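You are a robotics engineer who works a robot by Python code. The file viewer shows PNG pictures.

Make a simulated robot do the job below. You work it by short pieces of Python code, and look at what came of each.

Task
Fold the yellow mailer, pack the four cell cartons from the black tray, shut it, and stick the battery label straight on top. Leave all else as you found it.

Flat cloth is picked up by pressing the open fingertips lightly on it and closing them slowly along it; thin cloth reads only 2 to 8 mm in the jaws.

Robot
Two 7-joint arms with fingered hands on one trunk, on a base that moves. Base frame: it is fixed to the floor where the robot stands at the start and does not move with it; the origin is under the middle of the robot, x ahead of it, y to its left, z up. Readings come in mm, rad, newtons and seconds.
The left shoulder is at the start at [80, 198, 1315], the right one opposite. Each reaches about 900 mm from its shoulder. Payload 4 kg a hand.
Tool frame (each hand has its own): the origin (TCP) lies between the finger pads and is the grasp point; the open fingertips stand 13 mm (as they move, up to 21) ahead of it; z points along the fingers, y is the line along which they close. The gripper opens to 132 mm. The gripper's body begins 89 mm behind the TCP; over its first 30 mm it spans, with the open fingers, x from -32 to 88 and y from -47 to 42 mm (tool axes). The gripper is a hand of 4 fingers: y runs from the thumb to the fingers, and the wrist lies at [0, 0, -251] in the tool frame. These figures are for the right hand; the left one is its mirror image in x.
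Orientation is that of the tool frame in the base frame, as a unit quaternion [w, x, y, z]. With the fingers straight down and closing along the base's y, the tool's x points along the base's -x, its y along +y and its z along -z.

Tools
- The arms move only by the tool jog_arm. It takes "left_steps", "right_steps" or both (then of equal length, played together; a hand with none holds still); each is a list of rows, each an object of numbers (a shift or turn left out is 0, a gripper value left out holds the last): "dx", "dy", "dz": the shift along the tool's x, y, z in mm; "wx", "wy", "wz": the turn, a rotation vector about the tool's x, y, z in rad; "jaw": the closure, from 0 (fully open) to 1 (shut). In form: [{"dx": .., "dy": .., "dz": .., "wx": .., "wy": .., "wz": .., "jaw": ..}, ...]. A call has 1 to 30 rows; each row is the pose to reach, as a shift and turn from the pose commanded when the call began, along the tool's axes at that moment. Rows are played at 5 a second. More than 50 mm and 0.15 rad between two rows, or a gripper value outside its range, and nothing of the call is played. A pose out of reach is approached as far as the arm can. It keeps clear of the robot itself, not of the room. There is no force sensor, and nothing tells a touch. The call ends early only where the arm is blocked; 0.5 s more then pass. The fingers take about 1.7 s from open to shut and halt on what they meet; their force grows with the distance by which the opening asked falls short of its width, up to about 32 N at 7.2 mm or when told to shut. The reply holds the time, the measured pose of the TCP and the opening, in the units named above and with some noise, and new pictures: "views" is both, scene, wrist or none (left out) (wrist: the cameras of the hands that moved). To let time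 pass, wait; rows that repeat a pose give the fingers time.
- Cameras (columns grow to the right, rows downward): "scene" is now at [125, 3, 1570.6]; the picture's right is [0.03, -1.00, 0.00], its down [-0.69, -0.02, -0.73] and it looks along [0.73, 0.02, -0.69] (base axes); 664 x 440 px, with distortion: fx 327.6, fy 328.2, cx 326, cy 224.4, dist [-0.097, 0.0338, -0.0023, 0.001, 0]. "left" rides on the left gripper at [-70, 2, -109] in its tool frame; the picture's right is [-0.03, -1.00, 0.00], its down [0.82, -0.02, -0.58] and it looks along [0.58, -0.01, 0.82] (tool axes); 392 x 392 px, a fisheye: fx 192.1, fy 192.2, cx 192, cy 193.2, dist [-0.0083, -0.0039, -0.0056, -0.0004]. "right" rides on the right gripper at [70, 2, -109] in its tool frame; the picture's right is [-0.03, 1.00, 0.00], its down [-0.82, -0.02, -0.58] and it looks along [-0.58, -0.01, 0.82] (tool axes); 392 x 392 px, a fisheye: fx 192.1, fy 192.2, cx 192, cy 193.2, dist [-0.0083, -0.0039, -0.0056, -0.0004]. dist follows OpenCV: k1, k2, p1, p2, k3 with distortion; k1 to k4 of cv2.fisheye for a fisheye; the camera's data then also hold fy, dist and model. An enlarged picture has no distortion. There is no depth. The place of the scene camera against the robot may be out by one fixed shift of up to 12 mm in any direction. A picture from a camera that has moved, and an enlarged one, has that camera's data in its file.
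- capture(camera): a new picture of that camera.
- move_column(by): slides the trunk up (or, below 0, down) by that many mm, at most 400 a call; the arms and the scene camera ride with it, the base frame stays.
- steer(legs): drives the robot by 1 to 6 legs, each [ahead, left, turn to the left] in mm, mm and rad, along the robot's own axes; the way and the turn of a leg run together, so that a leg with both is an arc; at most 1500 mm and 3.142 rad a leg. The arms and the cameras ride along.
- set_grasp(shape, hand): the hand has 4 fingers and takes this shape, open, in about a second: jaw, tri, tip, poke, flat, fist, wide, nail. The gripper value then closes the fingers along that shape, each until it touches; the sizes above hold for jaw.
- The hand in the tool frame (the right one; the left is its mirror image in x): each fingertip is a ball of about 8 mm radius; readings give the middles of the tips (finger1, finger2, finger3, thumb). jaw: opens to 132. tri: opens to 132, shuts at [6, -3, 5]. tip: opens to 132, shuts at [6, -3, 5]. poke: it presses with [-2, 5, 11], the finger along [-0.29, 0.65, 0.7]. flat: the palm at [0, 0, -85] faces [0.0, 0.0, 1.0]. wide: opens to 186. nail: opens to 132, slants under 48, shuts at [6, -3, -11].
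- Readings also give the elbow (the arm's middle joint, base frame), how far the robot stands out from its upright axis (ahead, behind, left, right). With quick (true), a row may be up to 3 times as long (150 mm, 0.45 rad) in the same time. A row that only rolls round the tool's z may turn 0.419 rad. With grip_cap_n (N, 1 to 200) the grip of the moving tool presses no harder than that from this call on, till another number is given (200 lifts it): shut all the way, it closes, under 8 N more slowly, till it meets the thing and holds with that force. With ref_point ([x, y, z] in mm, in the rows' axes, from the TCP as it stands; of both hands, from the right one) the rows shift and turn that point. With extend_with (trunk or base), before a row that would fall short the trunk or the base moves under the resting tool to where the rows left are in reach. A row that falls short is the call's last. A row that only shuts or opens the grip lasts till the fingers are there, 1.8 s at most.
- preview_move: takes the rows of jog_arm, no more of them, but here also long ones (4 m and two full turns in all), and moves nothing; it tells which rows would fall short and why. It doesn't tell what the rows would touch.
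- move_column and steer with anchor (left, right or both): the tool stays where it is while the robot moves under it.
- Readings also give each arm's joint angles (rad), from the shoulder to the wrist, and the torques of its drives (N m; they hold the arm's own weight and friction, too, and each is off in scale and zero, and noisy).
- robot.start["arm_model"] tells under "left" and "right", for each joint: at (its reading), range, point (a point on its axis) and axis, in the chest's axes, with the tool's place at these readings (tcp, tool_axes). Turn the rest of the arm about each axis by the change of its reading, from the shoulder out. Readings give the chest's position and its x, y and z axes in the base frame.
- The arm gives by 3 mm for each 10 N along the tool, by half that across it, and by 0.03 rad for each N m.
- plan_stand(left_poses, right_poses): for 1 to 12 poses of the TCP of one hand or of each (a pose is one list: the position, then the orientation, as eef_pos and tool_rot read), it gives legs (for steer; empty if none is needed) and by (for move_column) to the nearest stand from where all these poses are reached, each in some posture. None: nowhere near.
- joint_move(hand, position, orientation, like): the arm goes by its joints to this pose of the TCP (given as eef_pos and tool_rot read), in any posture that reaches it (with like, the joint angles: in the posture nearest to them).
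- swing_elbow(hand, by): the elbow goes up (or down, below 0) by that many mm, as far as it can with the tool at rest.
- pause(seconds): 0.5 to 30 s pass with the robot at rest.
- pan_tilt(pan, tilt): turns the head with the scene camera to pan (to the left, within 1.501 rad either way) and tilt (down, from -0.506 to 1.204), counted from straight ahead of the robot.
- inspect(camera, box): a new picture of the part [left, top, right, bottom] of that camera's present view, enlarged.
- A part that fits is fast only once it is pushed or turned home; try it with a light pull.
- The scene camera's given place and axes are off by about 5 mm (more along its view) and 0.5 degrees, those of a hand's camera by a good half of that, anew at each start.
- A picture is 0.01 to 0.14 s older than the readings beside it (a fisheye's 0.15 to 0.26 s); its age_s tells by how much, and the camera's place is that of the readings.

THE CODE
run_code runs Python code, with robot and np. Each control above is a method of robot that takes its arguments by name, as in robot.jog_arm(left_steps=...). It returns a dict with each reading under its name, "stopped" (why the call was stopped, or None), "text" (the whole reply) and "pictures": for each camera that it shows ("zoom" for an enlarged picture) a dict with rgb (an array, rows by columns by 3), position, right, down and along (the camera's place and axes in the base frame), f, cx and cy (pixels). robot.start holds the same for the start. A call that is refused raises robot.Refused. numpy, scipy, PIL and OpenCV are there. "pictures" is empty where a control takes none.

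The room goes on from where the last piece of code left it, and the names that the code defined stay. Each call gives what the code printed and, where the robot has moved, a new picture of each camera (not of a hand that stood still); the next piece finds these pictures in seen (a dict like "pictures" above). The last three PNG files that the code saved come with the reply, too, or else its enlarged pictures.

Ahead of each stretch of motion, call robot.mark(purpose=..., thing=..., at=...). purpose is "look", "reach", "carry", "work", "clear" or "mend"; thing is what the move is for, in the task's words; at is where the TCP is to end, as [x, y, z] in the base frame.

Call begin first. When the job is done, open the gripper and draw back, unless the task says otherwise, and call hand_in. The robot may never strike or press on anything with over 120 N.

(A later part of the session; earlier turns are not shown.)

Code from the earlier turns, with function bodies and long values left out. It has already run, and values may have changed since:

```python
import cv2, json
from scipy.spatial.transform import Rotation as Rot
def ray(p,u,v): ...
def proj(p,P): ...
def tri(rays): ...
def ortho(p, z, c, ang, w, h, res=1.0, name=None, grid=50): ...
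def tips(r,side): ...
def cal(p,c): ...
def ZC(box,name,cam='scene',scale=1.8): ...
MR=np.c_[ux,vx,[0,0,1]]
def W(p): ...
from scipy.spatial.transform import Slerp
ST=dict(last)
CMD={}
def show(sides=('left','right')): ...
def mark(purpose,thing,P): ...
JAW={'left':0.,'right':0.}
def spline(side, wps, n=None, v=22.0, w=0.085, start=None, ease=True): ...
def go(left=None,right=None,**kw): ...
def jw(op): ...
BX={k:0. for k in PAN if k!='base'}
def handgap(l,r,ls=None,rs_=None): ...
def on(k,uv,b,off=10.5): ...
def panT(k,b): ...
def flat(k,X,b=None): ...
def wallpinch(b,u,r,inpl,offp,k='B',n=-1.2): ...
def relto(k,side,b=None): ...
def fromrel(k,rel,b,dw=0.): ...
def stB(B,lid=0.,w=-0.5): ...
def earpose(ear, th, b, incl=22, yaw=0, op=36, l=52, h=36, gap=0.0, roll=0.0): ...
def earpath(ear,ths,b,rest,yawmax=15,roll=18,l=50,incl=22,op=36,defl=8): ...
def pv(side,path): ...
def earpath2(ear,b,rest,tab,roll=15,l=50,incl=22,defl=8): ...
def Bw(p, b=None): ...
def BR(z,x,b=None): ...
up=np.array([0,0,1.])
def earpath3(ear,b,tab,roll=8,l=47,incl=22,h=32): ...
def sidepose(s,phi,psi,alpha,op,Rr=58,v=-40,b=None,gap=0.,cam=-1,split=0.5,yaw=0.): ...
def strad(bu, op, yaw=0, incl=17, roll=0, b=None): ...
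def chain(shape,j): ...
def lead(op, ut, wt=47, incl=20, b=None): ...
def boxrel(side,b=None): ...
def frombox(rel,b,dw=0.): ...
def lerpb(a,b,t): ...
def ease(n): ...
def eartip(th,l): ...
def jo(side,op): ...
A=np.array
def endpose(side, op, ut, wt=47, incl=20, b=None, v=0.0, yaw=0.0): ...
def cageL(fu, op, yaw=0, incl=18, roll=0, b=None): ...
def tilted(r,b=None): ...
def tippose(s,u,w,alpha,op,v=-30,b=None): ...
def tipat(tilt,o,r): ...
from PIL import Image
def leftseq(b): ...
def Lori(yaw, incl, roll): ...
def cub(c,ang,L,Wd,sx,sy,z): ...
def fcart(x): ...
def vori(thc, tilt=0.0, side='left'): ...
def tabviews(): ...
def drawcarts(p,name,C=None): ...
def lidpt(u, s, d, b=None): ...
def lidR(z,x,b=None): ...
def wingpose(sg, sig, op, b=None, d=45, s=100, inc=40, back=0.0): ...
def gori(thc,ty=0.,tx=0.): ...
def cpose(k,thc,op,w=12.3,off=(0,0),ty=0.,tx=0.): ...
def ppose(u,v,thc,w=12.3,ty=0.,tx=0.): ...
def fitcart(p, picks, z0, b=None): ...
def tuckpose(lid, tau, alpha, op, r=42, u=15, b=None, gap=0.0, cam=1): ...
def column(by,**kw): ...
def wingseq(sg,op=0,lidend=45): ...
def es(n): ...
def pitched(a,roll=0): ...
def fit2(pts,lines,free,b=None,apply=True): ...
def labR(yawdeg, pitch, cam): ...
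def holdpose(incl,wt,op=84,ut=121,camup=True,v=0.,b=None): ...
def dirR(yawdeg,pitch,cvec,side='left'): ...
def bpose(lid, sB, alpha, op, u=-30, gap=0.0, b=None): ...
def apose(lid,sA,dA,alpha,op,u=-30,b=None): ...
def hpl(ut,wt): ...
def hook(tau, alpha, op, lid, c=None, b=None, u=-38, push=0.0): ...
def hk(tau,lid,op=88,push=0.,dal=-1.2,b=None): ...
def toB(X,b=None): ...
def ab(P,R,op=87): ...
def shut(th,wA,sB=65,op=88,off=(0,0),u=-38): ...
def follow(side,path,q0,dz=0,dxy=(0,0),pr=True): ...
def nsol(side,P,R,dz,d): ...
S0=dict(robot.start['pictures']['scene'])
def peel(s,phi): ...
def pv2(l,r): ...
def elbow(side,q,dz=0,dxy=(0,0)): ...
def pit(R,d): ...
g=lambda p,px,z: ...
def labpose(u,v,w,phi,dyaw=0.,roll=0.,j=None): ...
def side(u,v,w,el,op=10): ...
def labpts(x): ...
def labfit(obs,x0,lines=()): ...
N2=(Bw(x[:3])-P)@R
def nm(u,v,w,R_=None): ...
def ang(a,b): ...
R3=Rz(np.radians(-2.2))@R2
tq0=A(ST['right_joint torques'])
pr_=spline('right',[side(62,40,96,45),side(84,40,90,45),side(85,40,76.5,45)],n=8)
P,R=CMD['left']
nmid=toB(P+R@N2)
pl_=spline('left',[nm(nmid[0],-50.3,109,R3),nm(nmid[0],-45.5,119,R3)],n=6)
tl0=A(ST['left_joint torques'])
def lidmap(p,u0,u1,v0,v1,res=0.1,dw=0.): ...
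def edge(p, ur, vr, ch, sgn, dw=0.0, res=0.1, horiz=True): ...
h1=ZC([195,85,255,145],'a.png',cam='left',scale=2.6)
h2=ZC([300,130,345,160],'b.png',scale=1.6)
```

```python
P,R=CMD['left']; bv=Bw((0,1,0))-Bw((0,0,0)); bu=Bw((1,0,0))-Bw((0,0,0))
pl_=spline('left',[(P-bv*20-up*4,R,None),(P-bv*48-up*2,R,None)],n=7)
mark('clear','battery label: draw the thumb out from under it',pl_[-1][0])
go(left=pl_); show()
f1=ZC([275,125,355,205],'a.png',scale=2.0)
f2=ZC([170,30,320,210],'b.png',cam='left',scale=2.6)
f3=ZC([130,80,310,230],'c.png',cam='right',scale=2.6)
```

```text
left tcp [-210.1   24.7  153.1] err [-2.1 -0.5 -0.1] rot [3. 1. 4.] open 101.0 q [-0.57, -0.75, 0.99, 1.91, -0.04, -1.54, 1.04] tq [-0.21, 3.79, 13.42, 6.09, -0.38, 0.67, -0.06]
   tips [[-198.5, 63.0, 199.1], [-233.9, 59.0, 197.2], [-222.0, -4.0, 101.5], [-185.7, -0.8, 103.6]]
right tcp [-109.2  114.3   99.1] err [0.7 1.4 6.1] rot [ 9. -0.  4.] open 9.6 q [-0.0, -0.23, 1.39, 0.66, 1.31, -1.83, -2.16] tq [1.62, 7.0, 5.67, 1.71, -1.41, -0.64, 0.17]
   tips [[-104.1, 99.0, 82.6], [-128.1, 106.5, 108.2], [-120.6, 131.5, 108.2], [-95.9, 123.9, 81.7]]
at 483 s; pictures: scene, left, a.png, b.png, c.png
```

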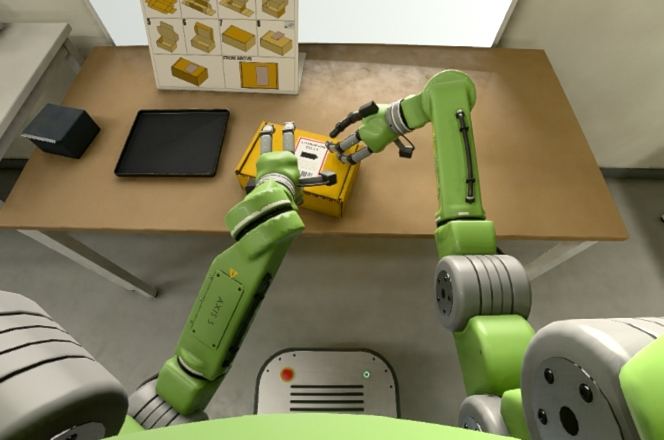

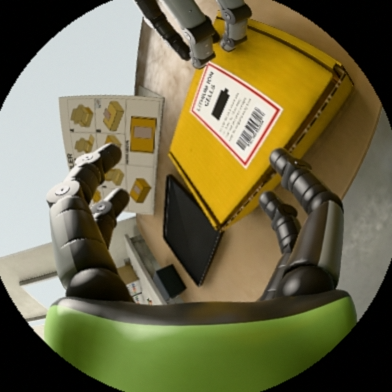

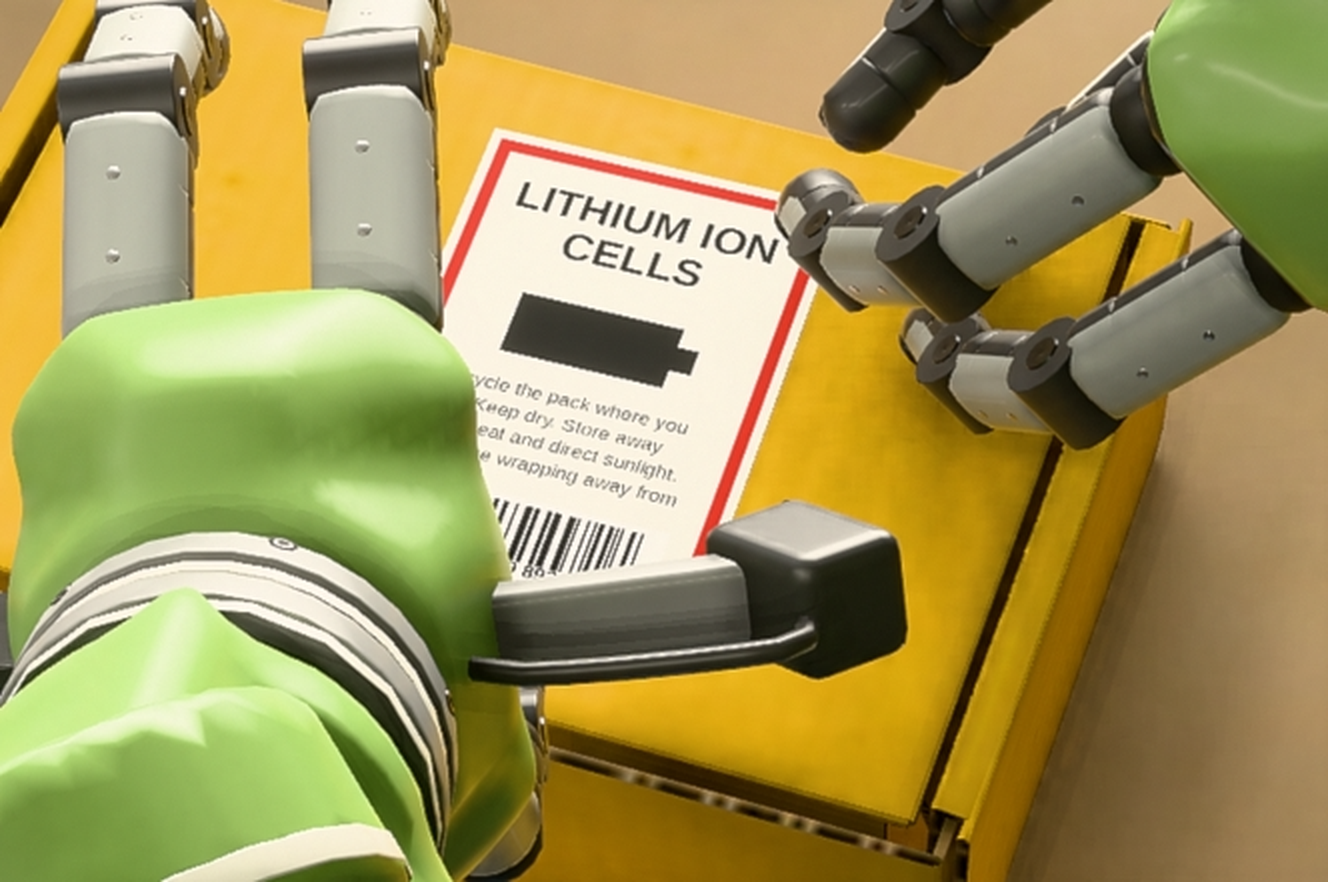

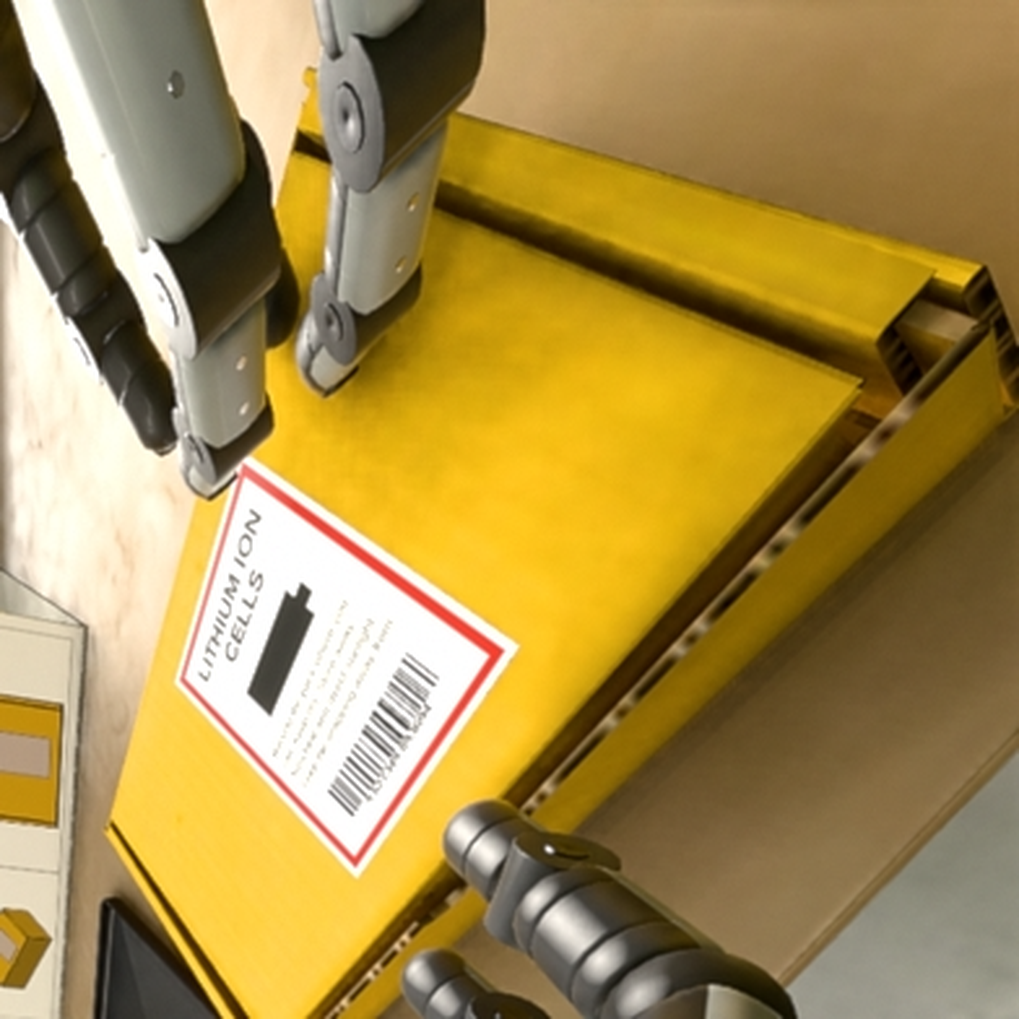

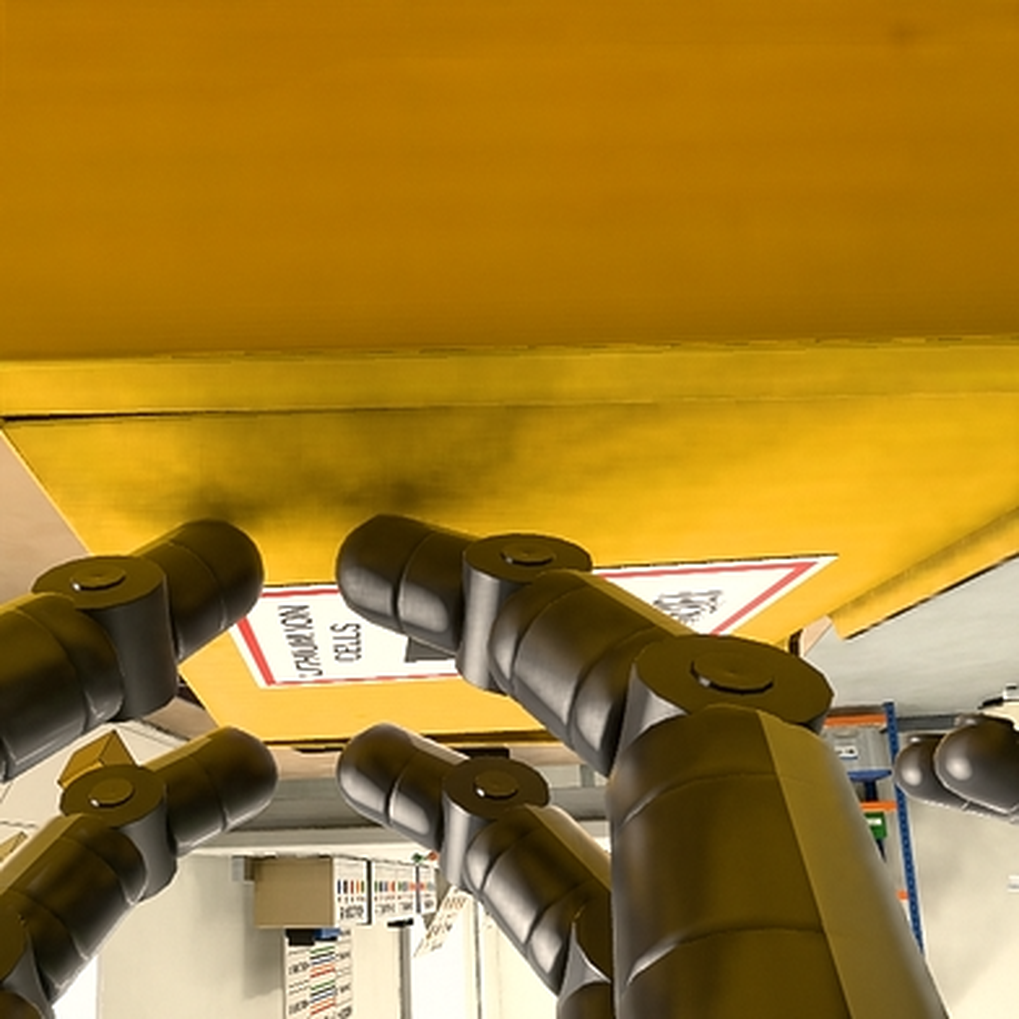

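```python
BX['yaw']+=0.55
u0,v0=16.5,0.5
Rv=BR((0,0.032,-1),(1,0,0))
def pt(du,dv,h): return (Bw((u0+du,v0+dv,70.4+(v0+dv)*0.032+0.5+14.7+h)),Rv,jw(28))
Pq,Rq=CMD['right']; Rh=Slerp([0,1],Rot.from_matrix([Rq,Rv]))(0.25).as_matrix()
pr_=spline('right',[(Pq+up*20,Rq,None),(Bw((62,32,122)),Rh,jw(20)),pt(12,19,14)],n=11)
spots=[(12,19),(-12,19),(-12,-19),(12,-19)]
for k,(du,dv) in enumerate(spots):
    pr_+=[pt(du,dv,5),pt(du,dv,-1.5),pt(du,dv,-5),pt(du,dv,-5),pt(du,dv,1),pt(du,dv,8)]
    if k<3: nu,nv=spots[k+1]; pr_+=[pt((du+nu)/2,(dv+nv)/2,11),pt(nu,nv,9)]
P,R=CMD['left']; RETL=W((-400,-30,210))
pl_=spline('left',[(P-bv*25-bu*40+up*22,R,None),(RETL,labR(88,35,1),0.)],n=12)
print(pv('left',pl_),pv('right',pr_),min(handgap(pl_[min(i,11)],pr_[i]) for i in range(16)))
mark('work','battery label: press it down on the lid',pr_[14][0])
tqs=[]
go(left=pl_,right=pr_[:15]); show(('right',)); print(toB(tips(ST,'right')).round(1).tolist())
go(right=pr_[15:]); show()
f1=ZC([225,105,375,225],'a.png',scale=2.0)
```

```text
every row is in reach every row is in reach (96, 'tip+', 'prox+')
STOPPED: stopped in row 10 (left hand): the arm was blocked (arm near the robot's body); the commanded pose is now the measured one
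time_s: 485.2
left_eef_pos: [579.3, -130.3, 941.9]
left_tool_rot: [0.289, 0.518, 0.717, 0.366]
left_gripper_width: 126.5
left_shape: jaw
left_fingertips: [[-18.4, 72.2, 5.2], [18.2, 71.4, 5.1], [17.4, -70.5, 5.2], [-18.2, -71.0, 5.2]]
left_joint angles: [0.091, -0.986, 1.056, 2.189, 0.555, -1.536, 0.396]
left_joint torques: [0.22, 0.94, 11.19, 5.89, 0.07, 1.07, 0.0]
left_elbow: [142.2, -289.4, 921.4]
right_eef_pos: [746.5, -277.6, 859.4]
right_tool_rot: [0.082, -0.7, 0.706, 0.064]
right_gripper_width: 26.1
right_shape: jaw
right_fingertips: [[18.1, 20.9, 5.2], [-18.7, 20.8, 5.2], [-17.9, -21.3, 5.1], [19.0, -21.2, 5.4]]
right_joint angles: [-0.339, 0.152, 1.384, 0.367, 0.916, -2.183, -1.679]
right_joint torques: [0.62, 14.79, 10.41, 5.48, 0.03, 0.11, 0.06]
right_elbow: [500.8, -510.8, 1040.3]
left joints allow a turn about the tool's z of: [3.491, -0.524]
right joints allow a turn about the tool's z of: [4.712, -1.92]
trunk travel left (down, up): [-586.0, 254.0]
robot x, y, heading: [209.5, -465.6, 0.306]
stands out: [632.0, 275.0, 275.0, 284.0]
chest position: [209.1, -464.4, 1176.3]
chest axes: [[0.9526, 0.3041, -0.0014], [-0.3041, 0.9526, -0.0003], [0.0012, 0.0007, 1.0]]
head pan, tilt: [-0.002, 1.1]
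stopped in row 10 (left hand): the arm was blocked (arm near the robot's body); the commanded pose is now the measured one
Traceback (most recent call last):
  File "code304", line 17, in <module>
    go(left=pl_,right=pr_[:15]); show(('right',)); print(toB(tips(ST,'right')).round(1).tolist())
    ~~^^^^^^^^^^^^^^^^^^^^^^^^^
  File "code18", line 42, in go
    raise RuntimeError('stopped')
RuntimeError: stopped
at 485 s; pictures: scene, right, left
```

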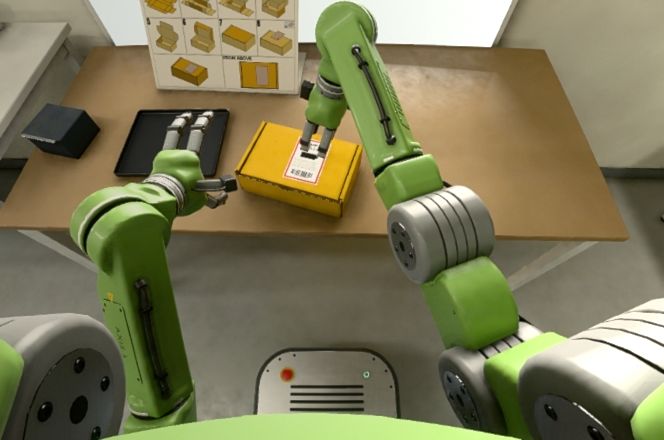

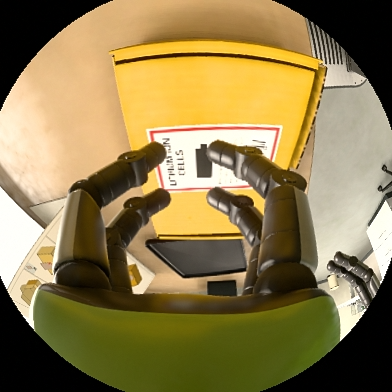

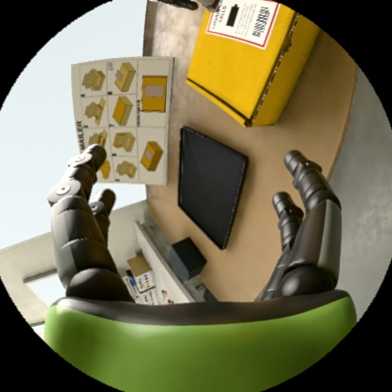

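```python
JAW['right']=jw(28); JAW['left']=0.
head=spline('right',[pt(12,19,12)],n=4)
seq=head+pr_[11:]
print(pv('right',seq)); tq0=A(ST['right_joint torques'])
mark('work','battery label: press it down on the lid',seq[7][0])
go(right=seq[:8]); show(('right',)); print(toB(tips(ST,'right')).round(1).tolist(),A(ST['right_joint torques'])-tq0)
f1=ZC([270,115,350,200],'a.png',scale=2.0)
```

```text
every row is in reach
right tcp [-160.7  108.7   85.8] err [0.9 0.6 4.6] rot [5. 1. 5.] open 28.4 q [-0.44, 0.33, 1.18, 0.3, 0.78, -2.23, -1.59] tq [1.21, 12.01, 6.98, 2.84, -0.24, 0.07, 0.1]
   tips [[-150.0, 82.4, 80.1], [-184.3, 92.5, 80.2], [-171.5, 135.7, 82.3], [-135.5, 124.2, 81.4]]
[[47.0, -1.7, 80.1], [11.3, -2.0, 80.2], [10.8, 43.0, 82.3], [48.6, 42.6, 81.4]] [ 0.6 -2.8 -3.4 -2.6 -0.3 -0.   0. ]
at 487 s; pictures: scene, right, a.png
```

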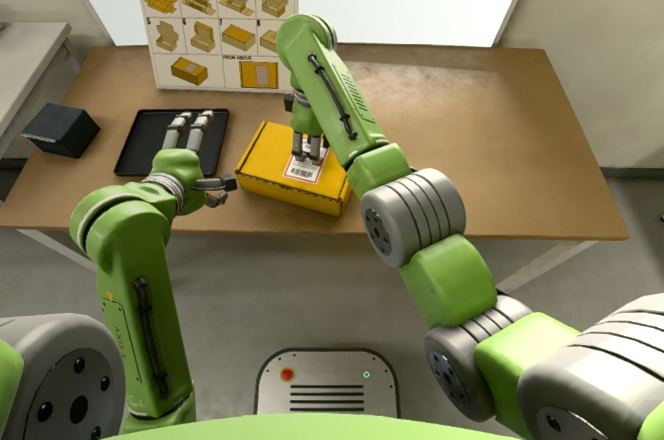

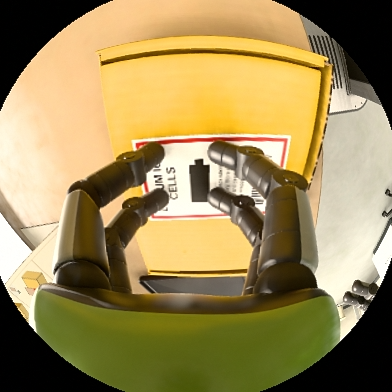

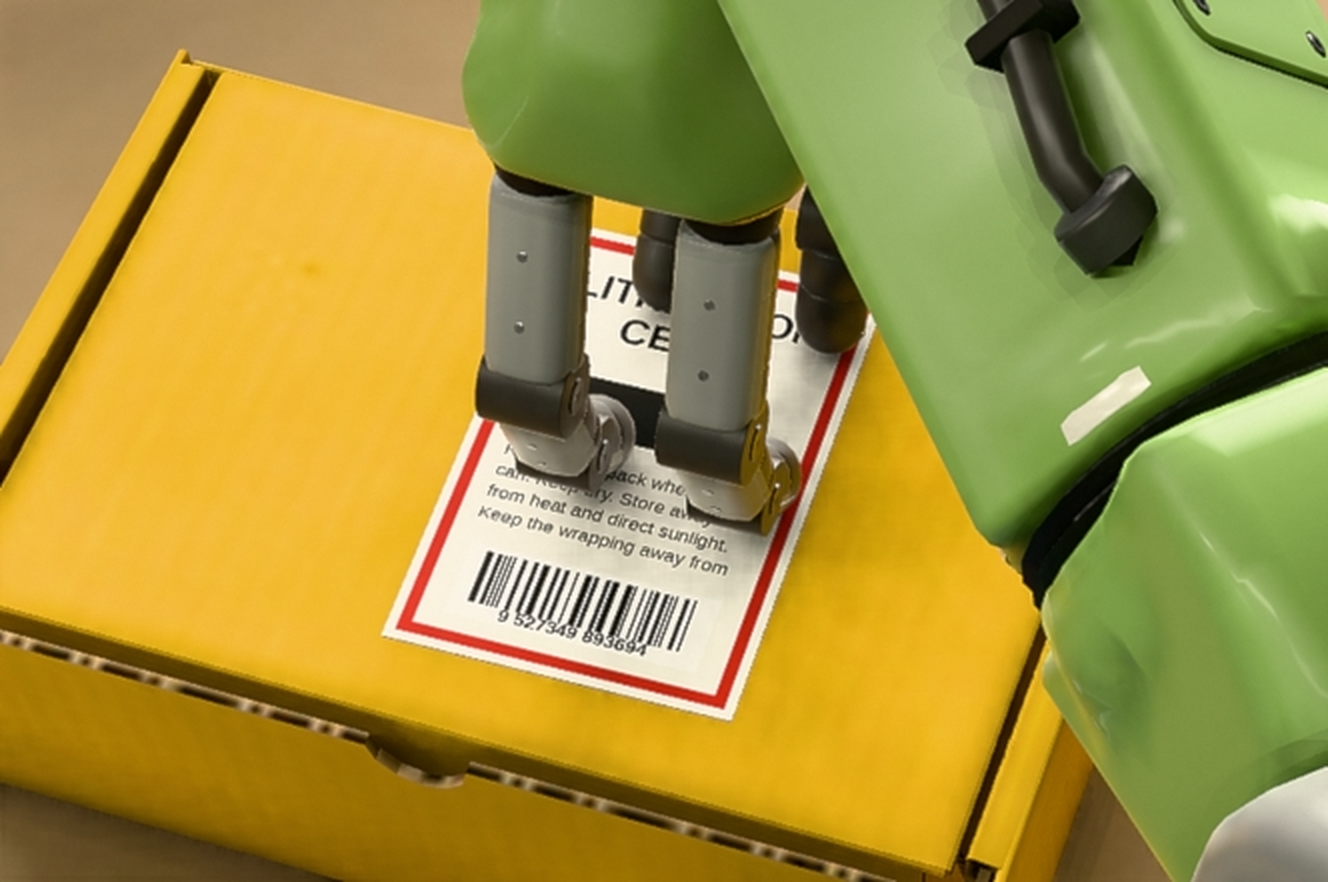

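```python
rest=seq[8:]
RETR=W((20,130,185)); Rret=BR((-0.25,0,-1),(1,0,0),dict(BX,yaw=-5))
tail=spline('right',[(pt(14,-17,32)[0],Rv,jw(34)),(RETR,Rret,0.)],n=13,start=rest[-1])
print(len(rest),pv('right',rest),pv('right',rest[-2:]+tail))
mark('work','battery label: press it down on the lid',rest[-3][0])
go(right=rest)
mark('clear','yellow mailer',RETR)
go(right=tail); show()
f1=ZC([228,112,372,225],'a.png',scale=2.0)
f2=ZC([170,0,330,135],'b.png',cam='left',scale=2.6)
f3=ZC([110,110,290,290],'c.png',cam='right',scale=2.6)
```

```text
26 every row is in reach every row is in reach
left tcp [-341.6  -11.7  198.9] err [-0.6 -1.   0. ] rot [ 2. -2.  1.] open 126.7 q [0.09, -1.01, 1.09, 2.17, 0.55, -1.53, 0.39] tq [-0.68, 0.38, 11.6, 6.24, -0.02, 1.06, 0.02]
   tips [[-326.0, 33.6, 256.2], [-362.6, 32.5, 254.3], [-356.1, -47.4, 137.1], [-320.5, -47.1, 138.1]]
right tcp [ 20.1 130.4 185.8] err [0.1 0.4 0.8] rot [ 2. -0. -0.] open 117.6 q [0.04, 0.3, 1.48, 0.21, 1.3, -2.56, -1.93] tq [0.14, 15.99, 9.38, 5.28, 0.07, 0.23, 0.11]
   tips [[30.4, 57.1, 176.3], [-3.8, 61.1, 185.3], [7.1, 202.8, 184.7], [43.6, 198.6, 175.5]]
at 496 s; pictures: scene, right, a.png, b.png, c.png
```

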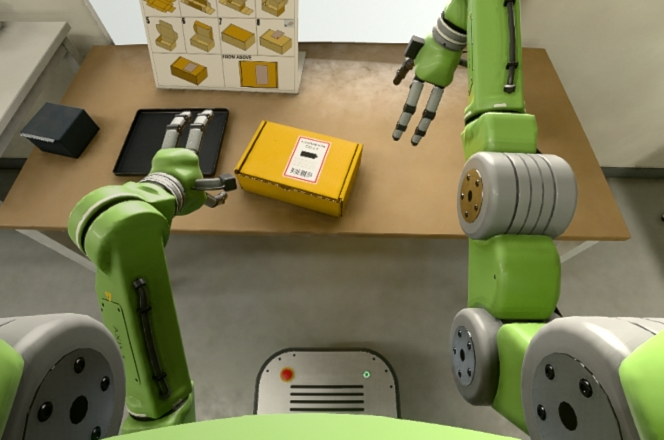

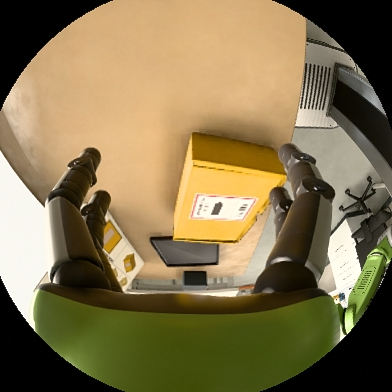

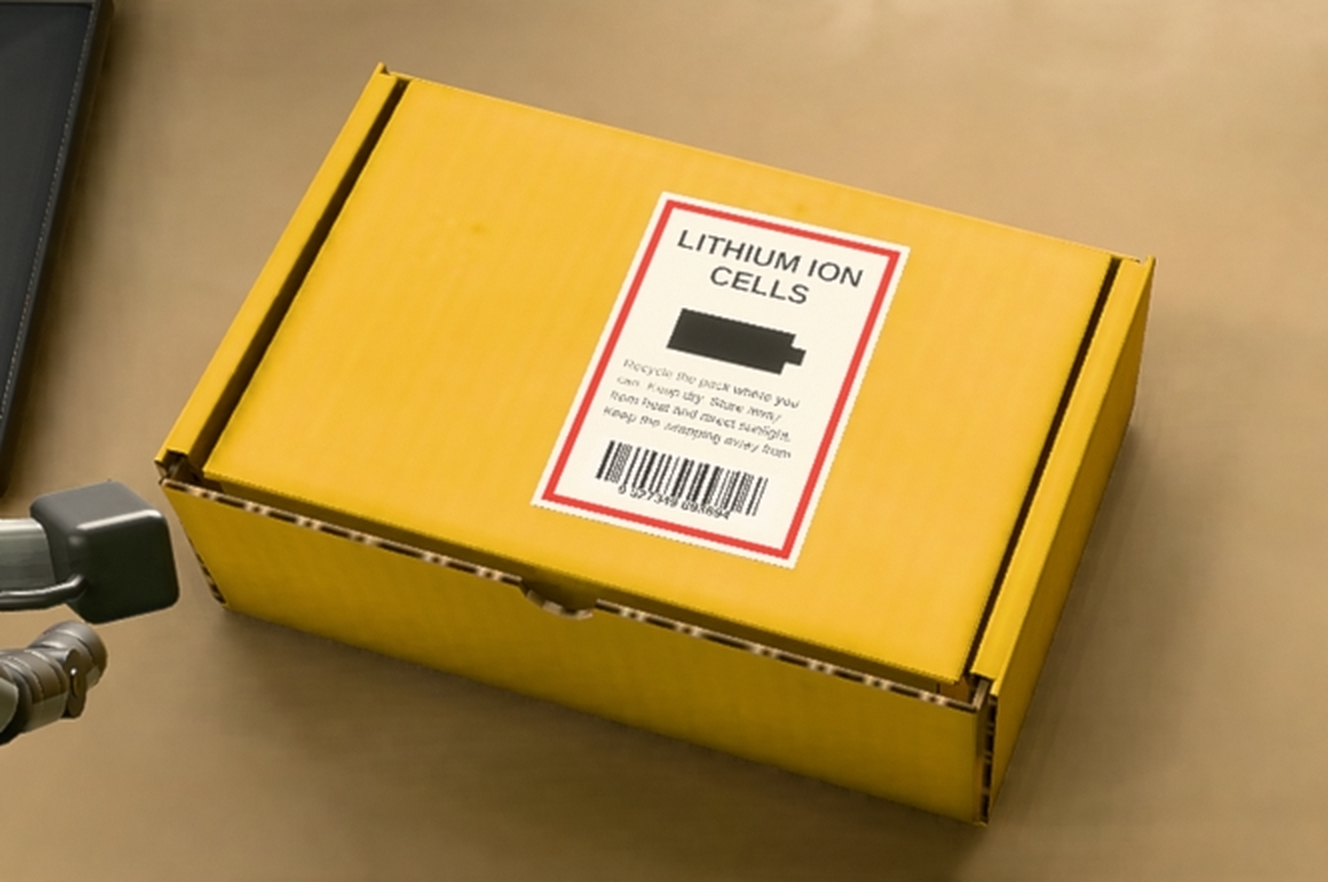

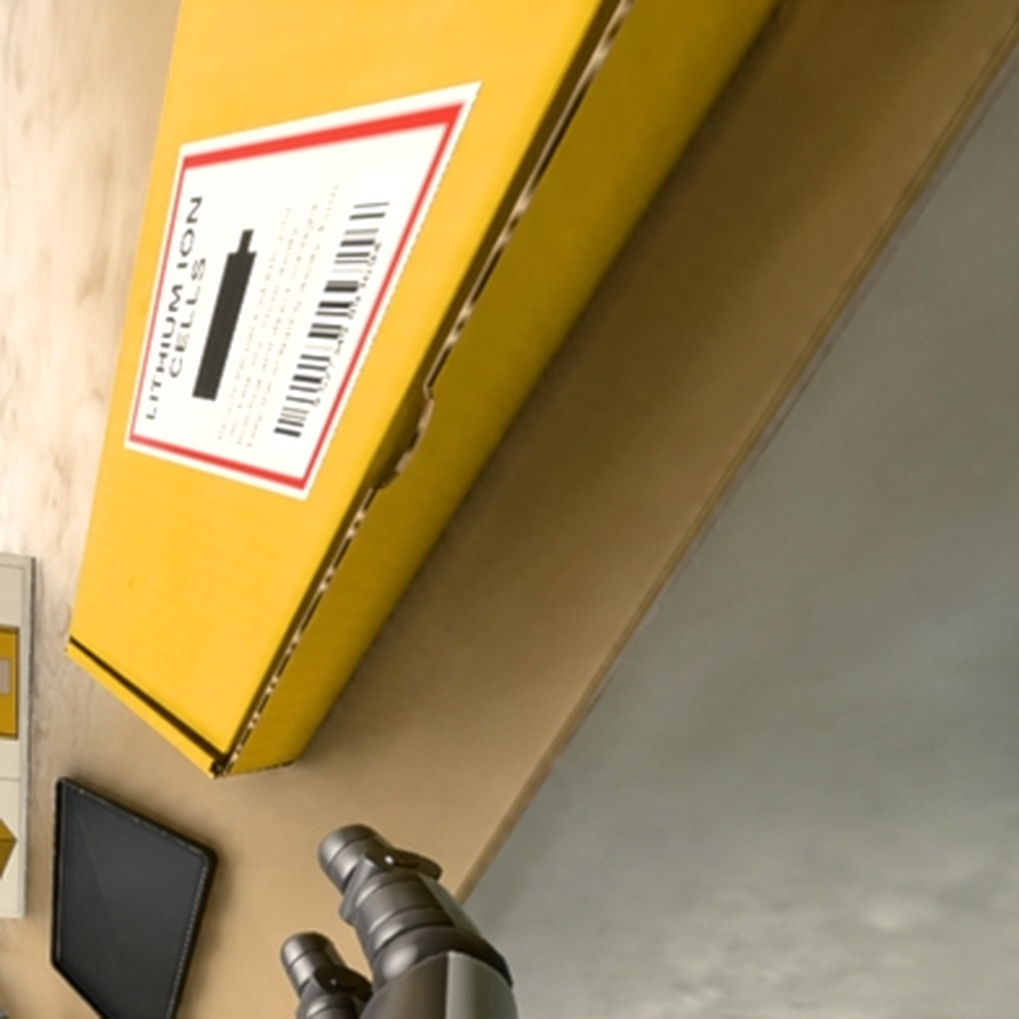

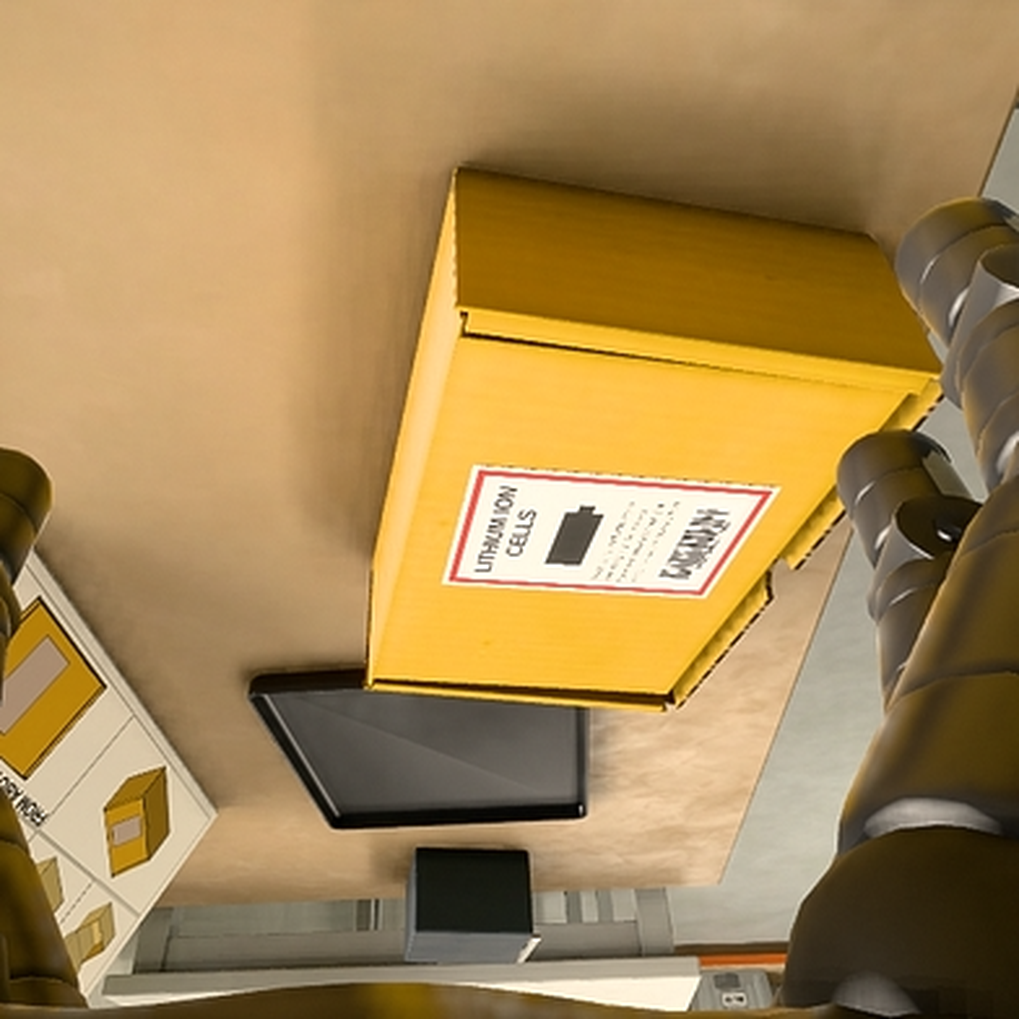

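```python
lid=[(408,82),(1113,256),(958,680),(203,473)]; lab=[(663,191),(910,246),(793,569),(530,504)]
H=cv2.getPerspectiveTransform(np.float32(lid),np.float32([(-110.3,74.5),(110.3,74.5),(110.3,-74.5),(-110.3,-74.5)]))
q=cv2.perspectiveTransform(np.float32([lab]),H)[0]; print(q.round(1).tolist(),'centre',q.mean(0).round(1),'angles',ang(q[0],q[1]),ang(q[3],q[2]),ang(q[3],q[0])-90,ang(q[2],q[1])-90)
for k,a_,b_ in [('BL',lid[0],(371,683)),('BR',lid[1],(462,339)),('FL',lid[3],(668,695)),('labFR',lab[1],(472,465)),('labNR',lab[2],(780,487)),('labNL',lab[3],(706,598)),('labFL',lab[0],(443,585))]:
    X,e=tri([ray(f1,*a_),ray(f3,*b_)]); print(k,toB(X).round(1),e)
S=cal(dict(robot.capture(camera='scene')['pictures']['scene']),'scene')
c=W((-600,220,0)); an=np.arctan2(MR[1,1],MR[0,1])
Image.fromarray(np.vstack([ortho(p,743+5,c,an,900,480,0.9,grid=100) for p in (S0,S)])).save('a.png')
```

```text
[[-22.299999237060547, 58.099998474121094], [53.20000076293945, 60.400001525878906], [57.0, -54.70000076293945], [-19.299999237060547, -56.599998474121094]] centre [17.1  1.8] angles 1.75 1.41 1.5 1.8599999999999994
BL [-112.3   74.8   72.2] [1.8, 1.8]
BR [109.7  73.8  73.4] [0.7, 0.7]
FL [-110.9  -75.1   67.7] [0.6, 0.6]
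labFR [52.8 59.4 72.7] [0.4, 0.4]
labNR [ 56.1 -54.7  68.8] [0.6, 0.6]
labNL [-19.7 -57.3  68.9] [0.4, 0.4]
labFL [-22.6  56.3  73.1] [0.5, 0.5]
at 496 s; pictures: a.png
```

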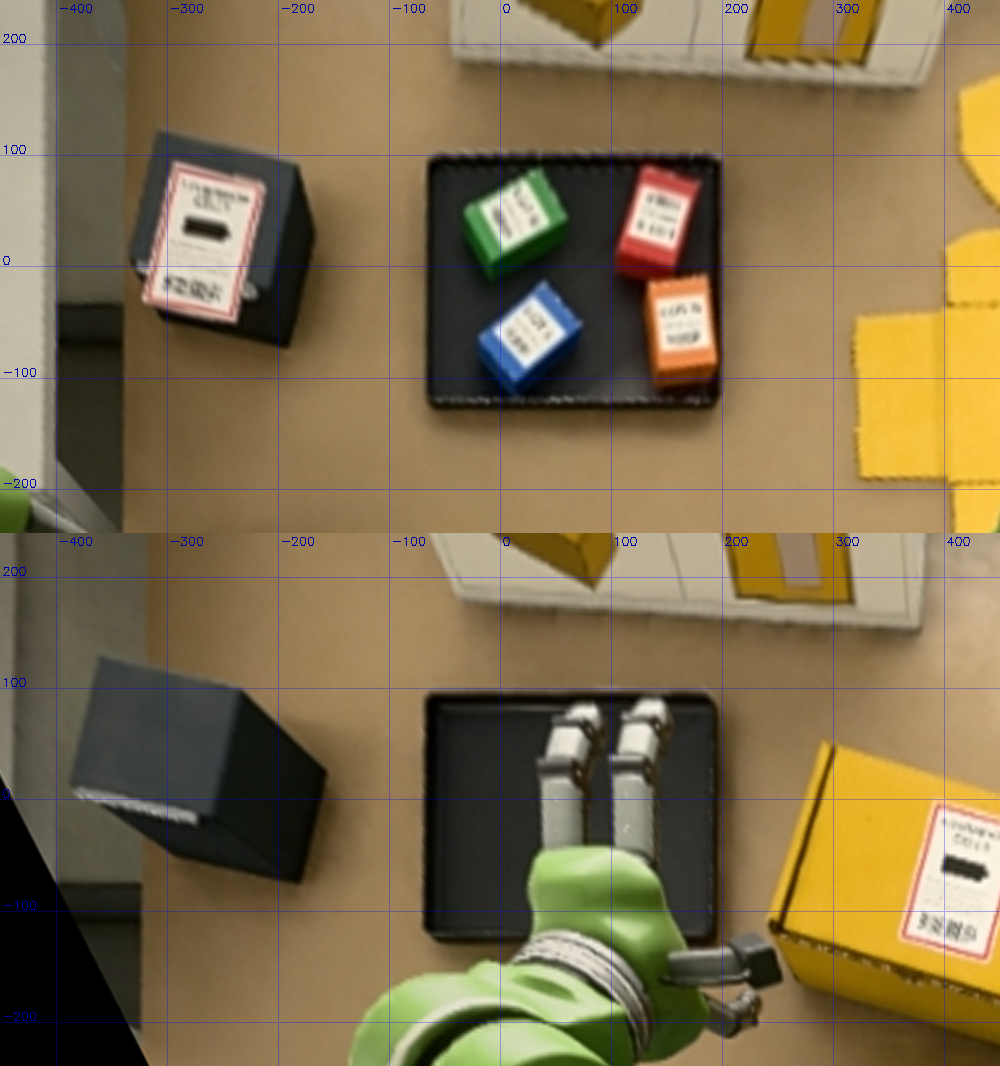

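Request:
hand_in()

```text
Handed in.
```

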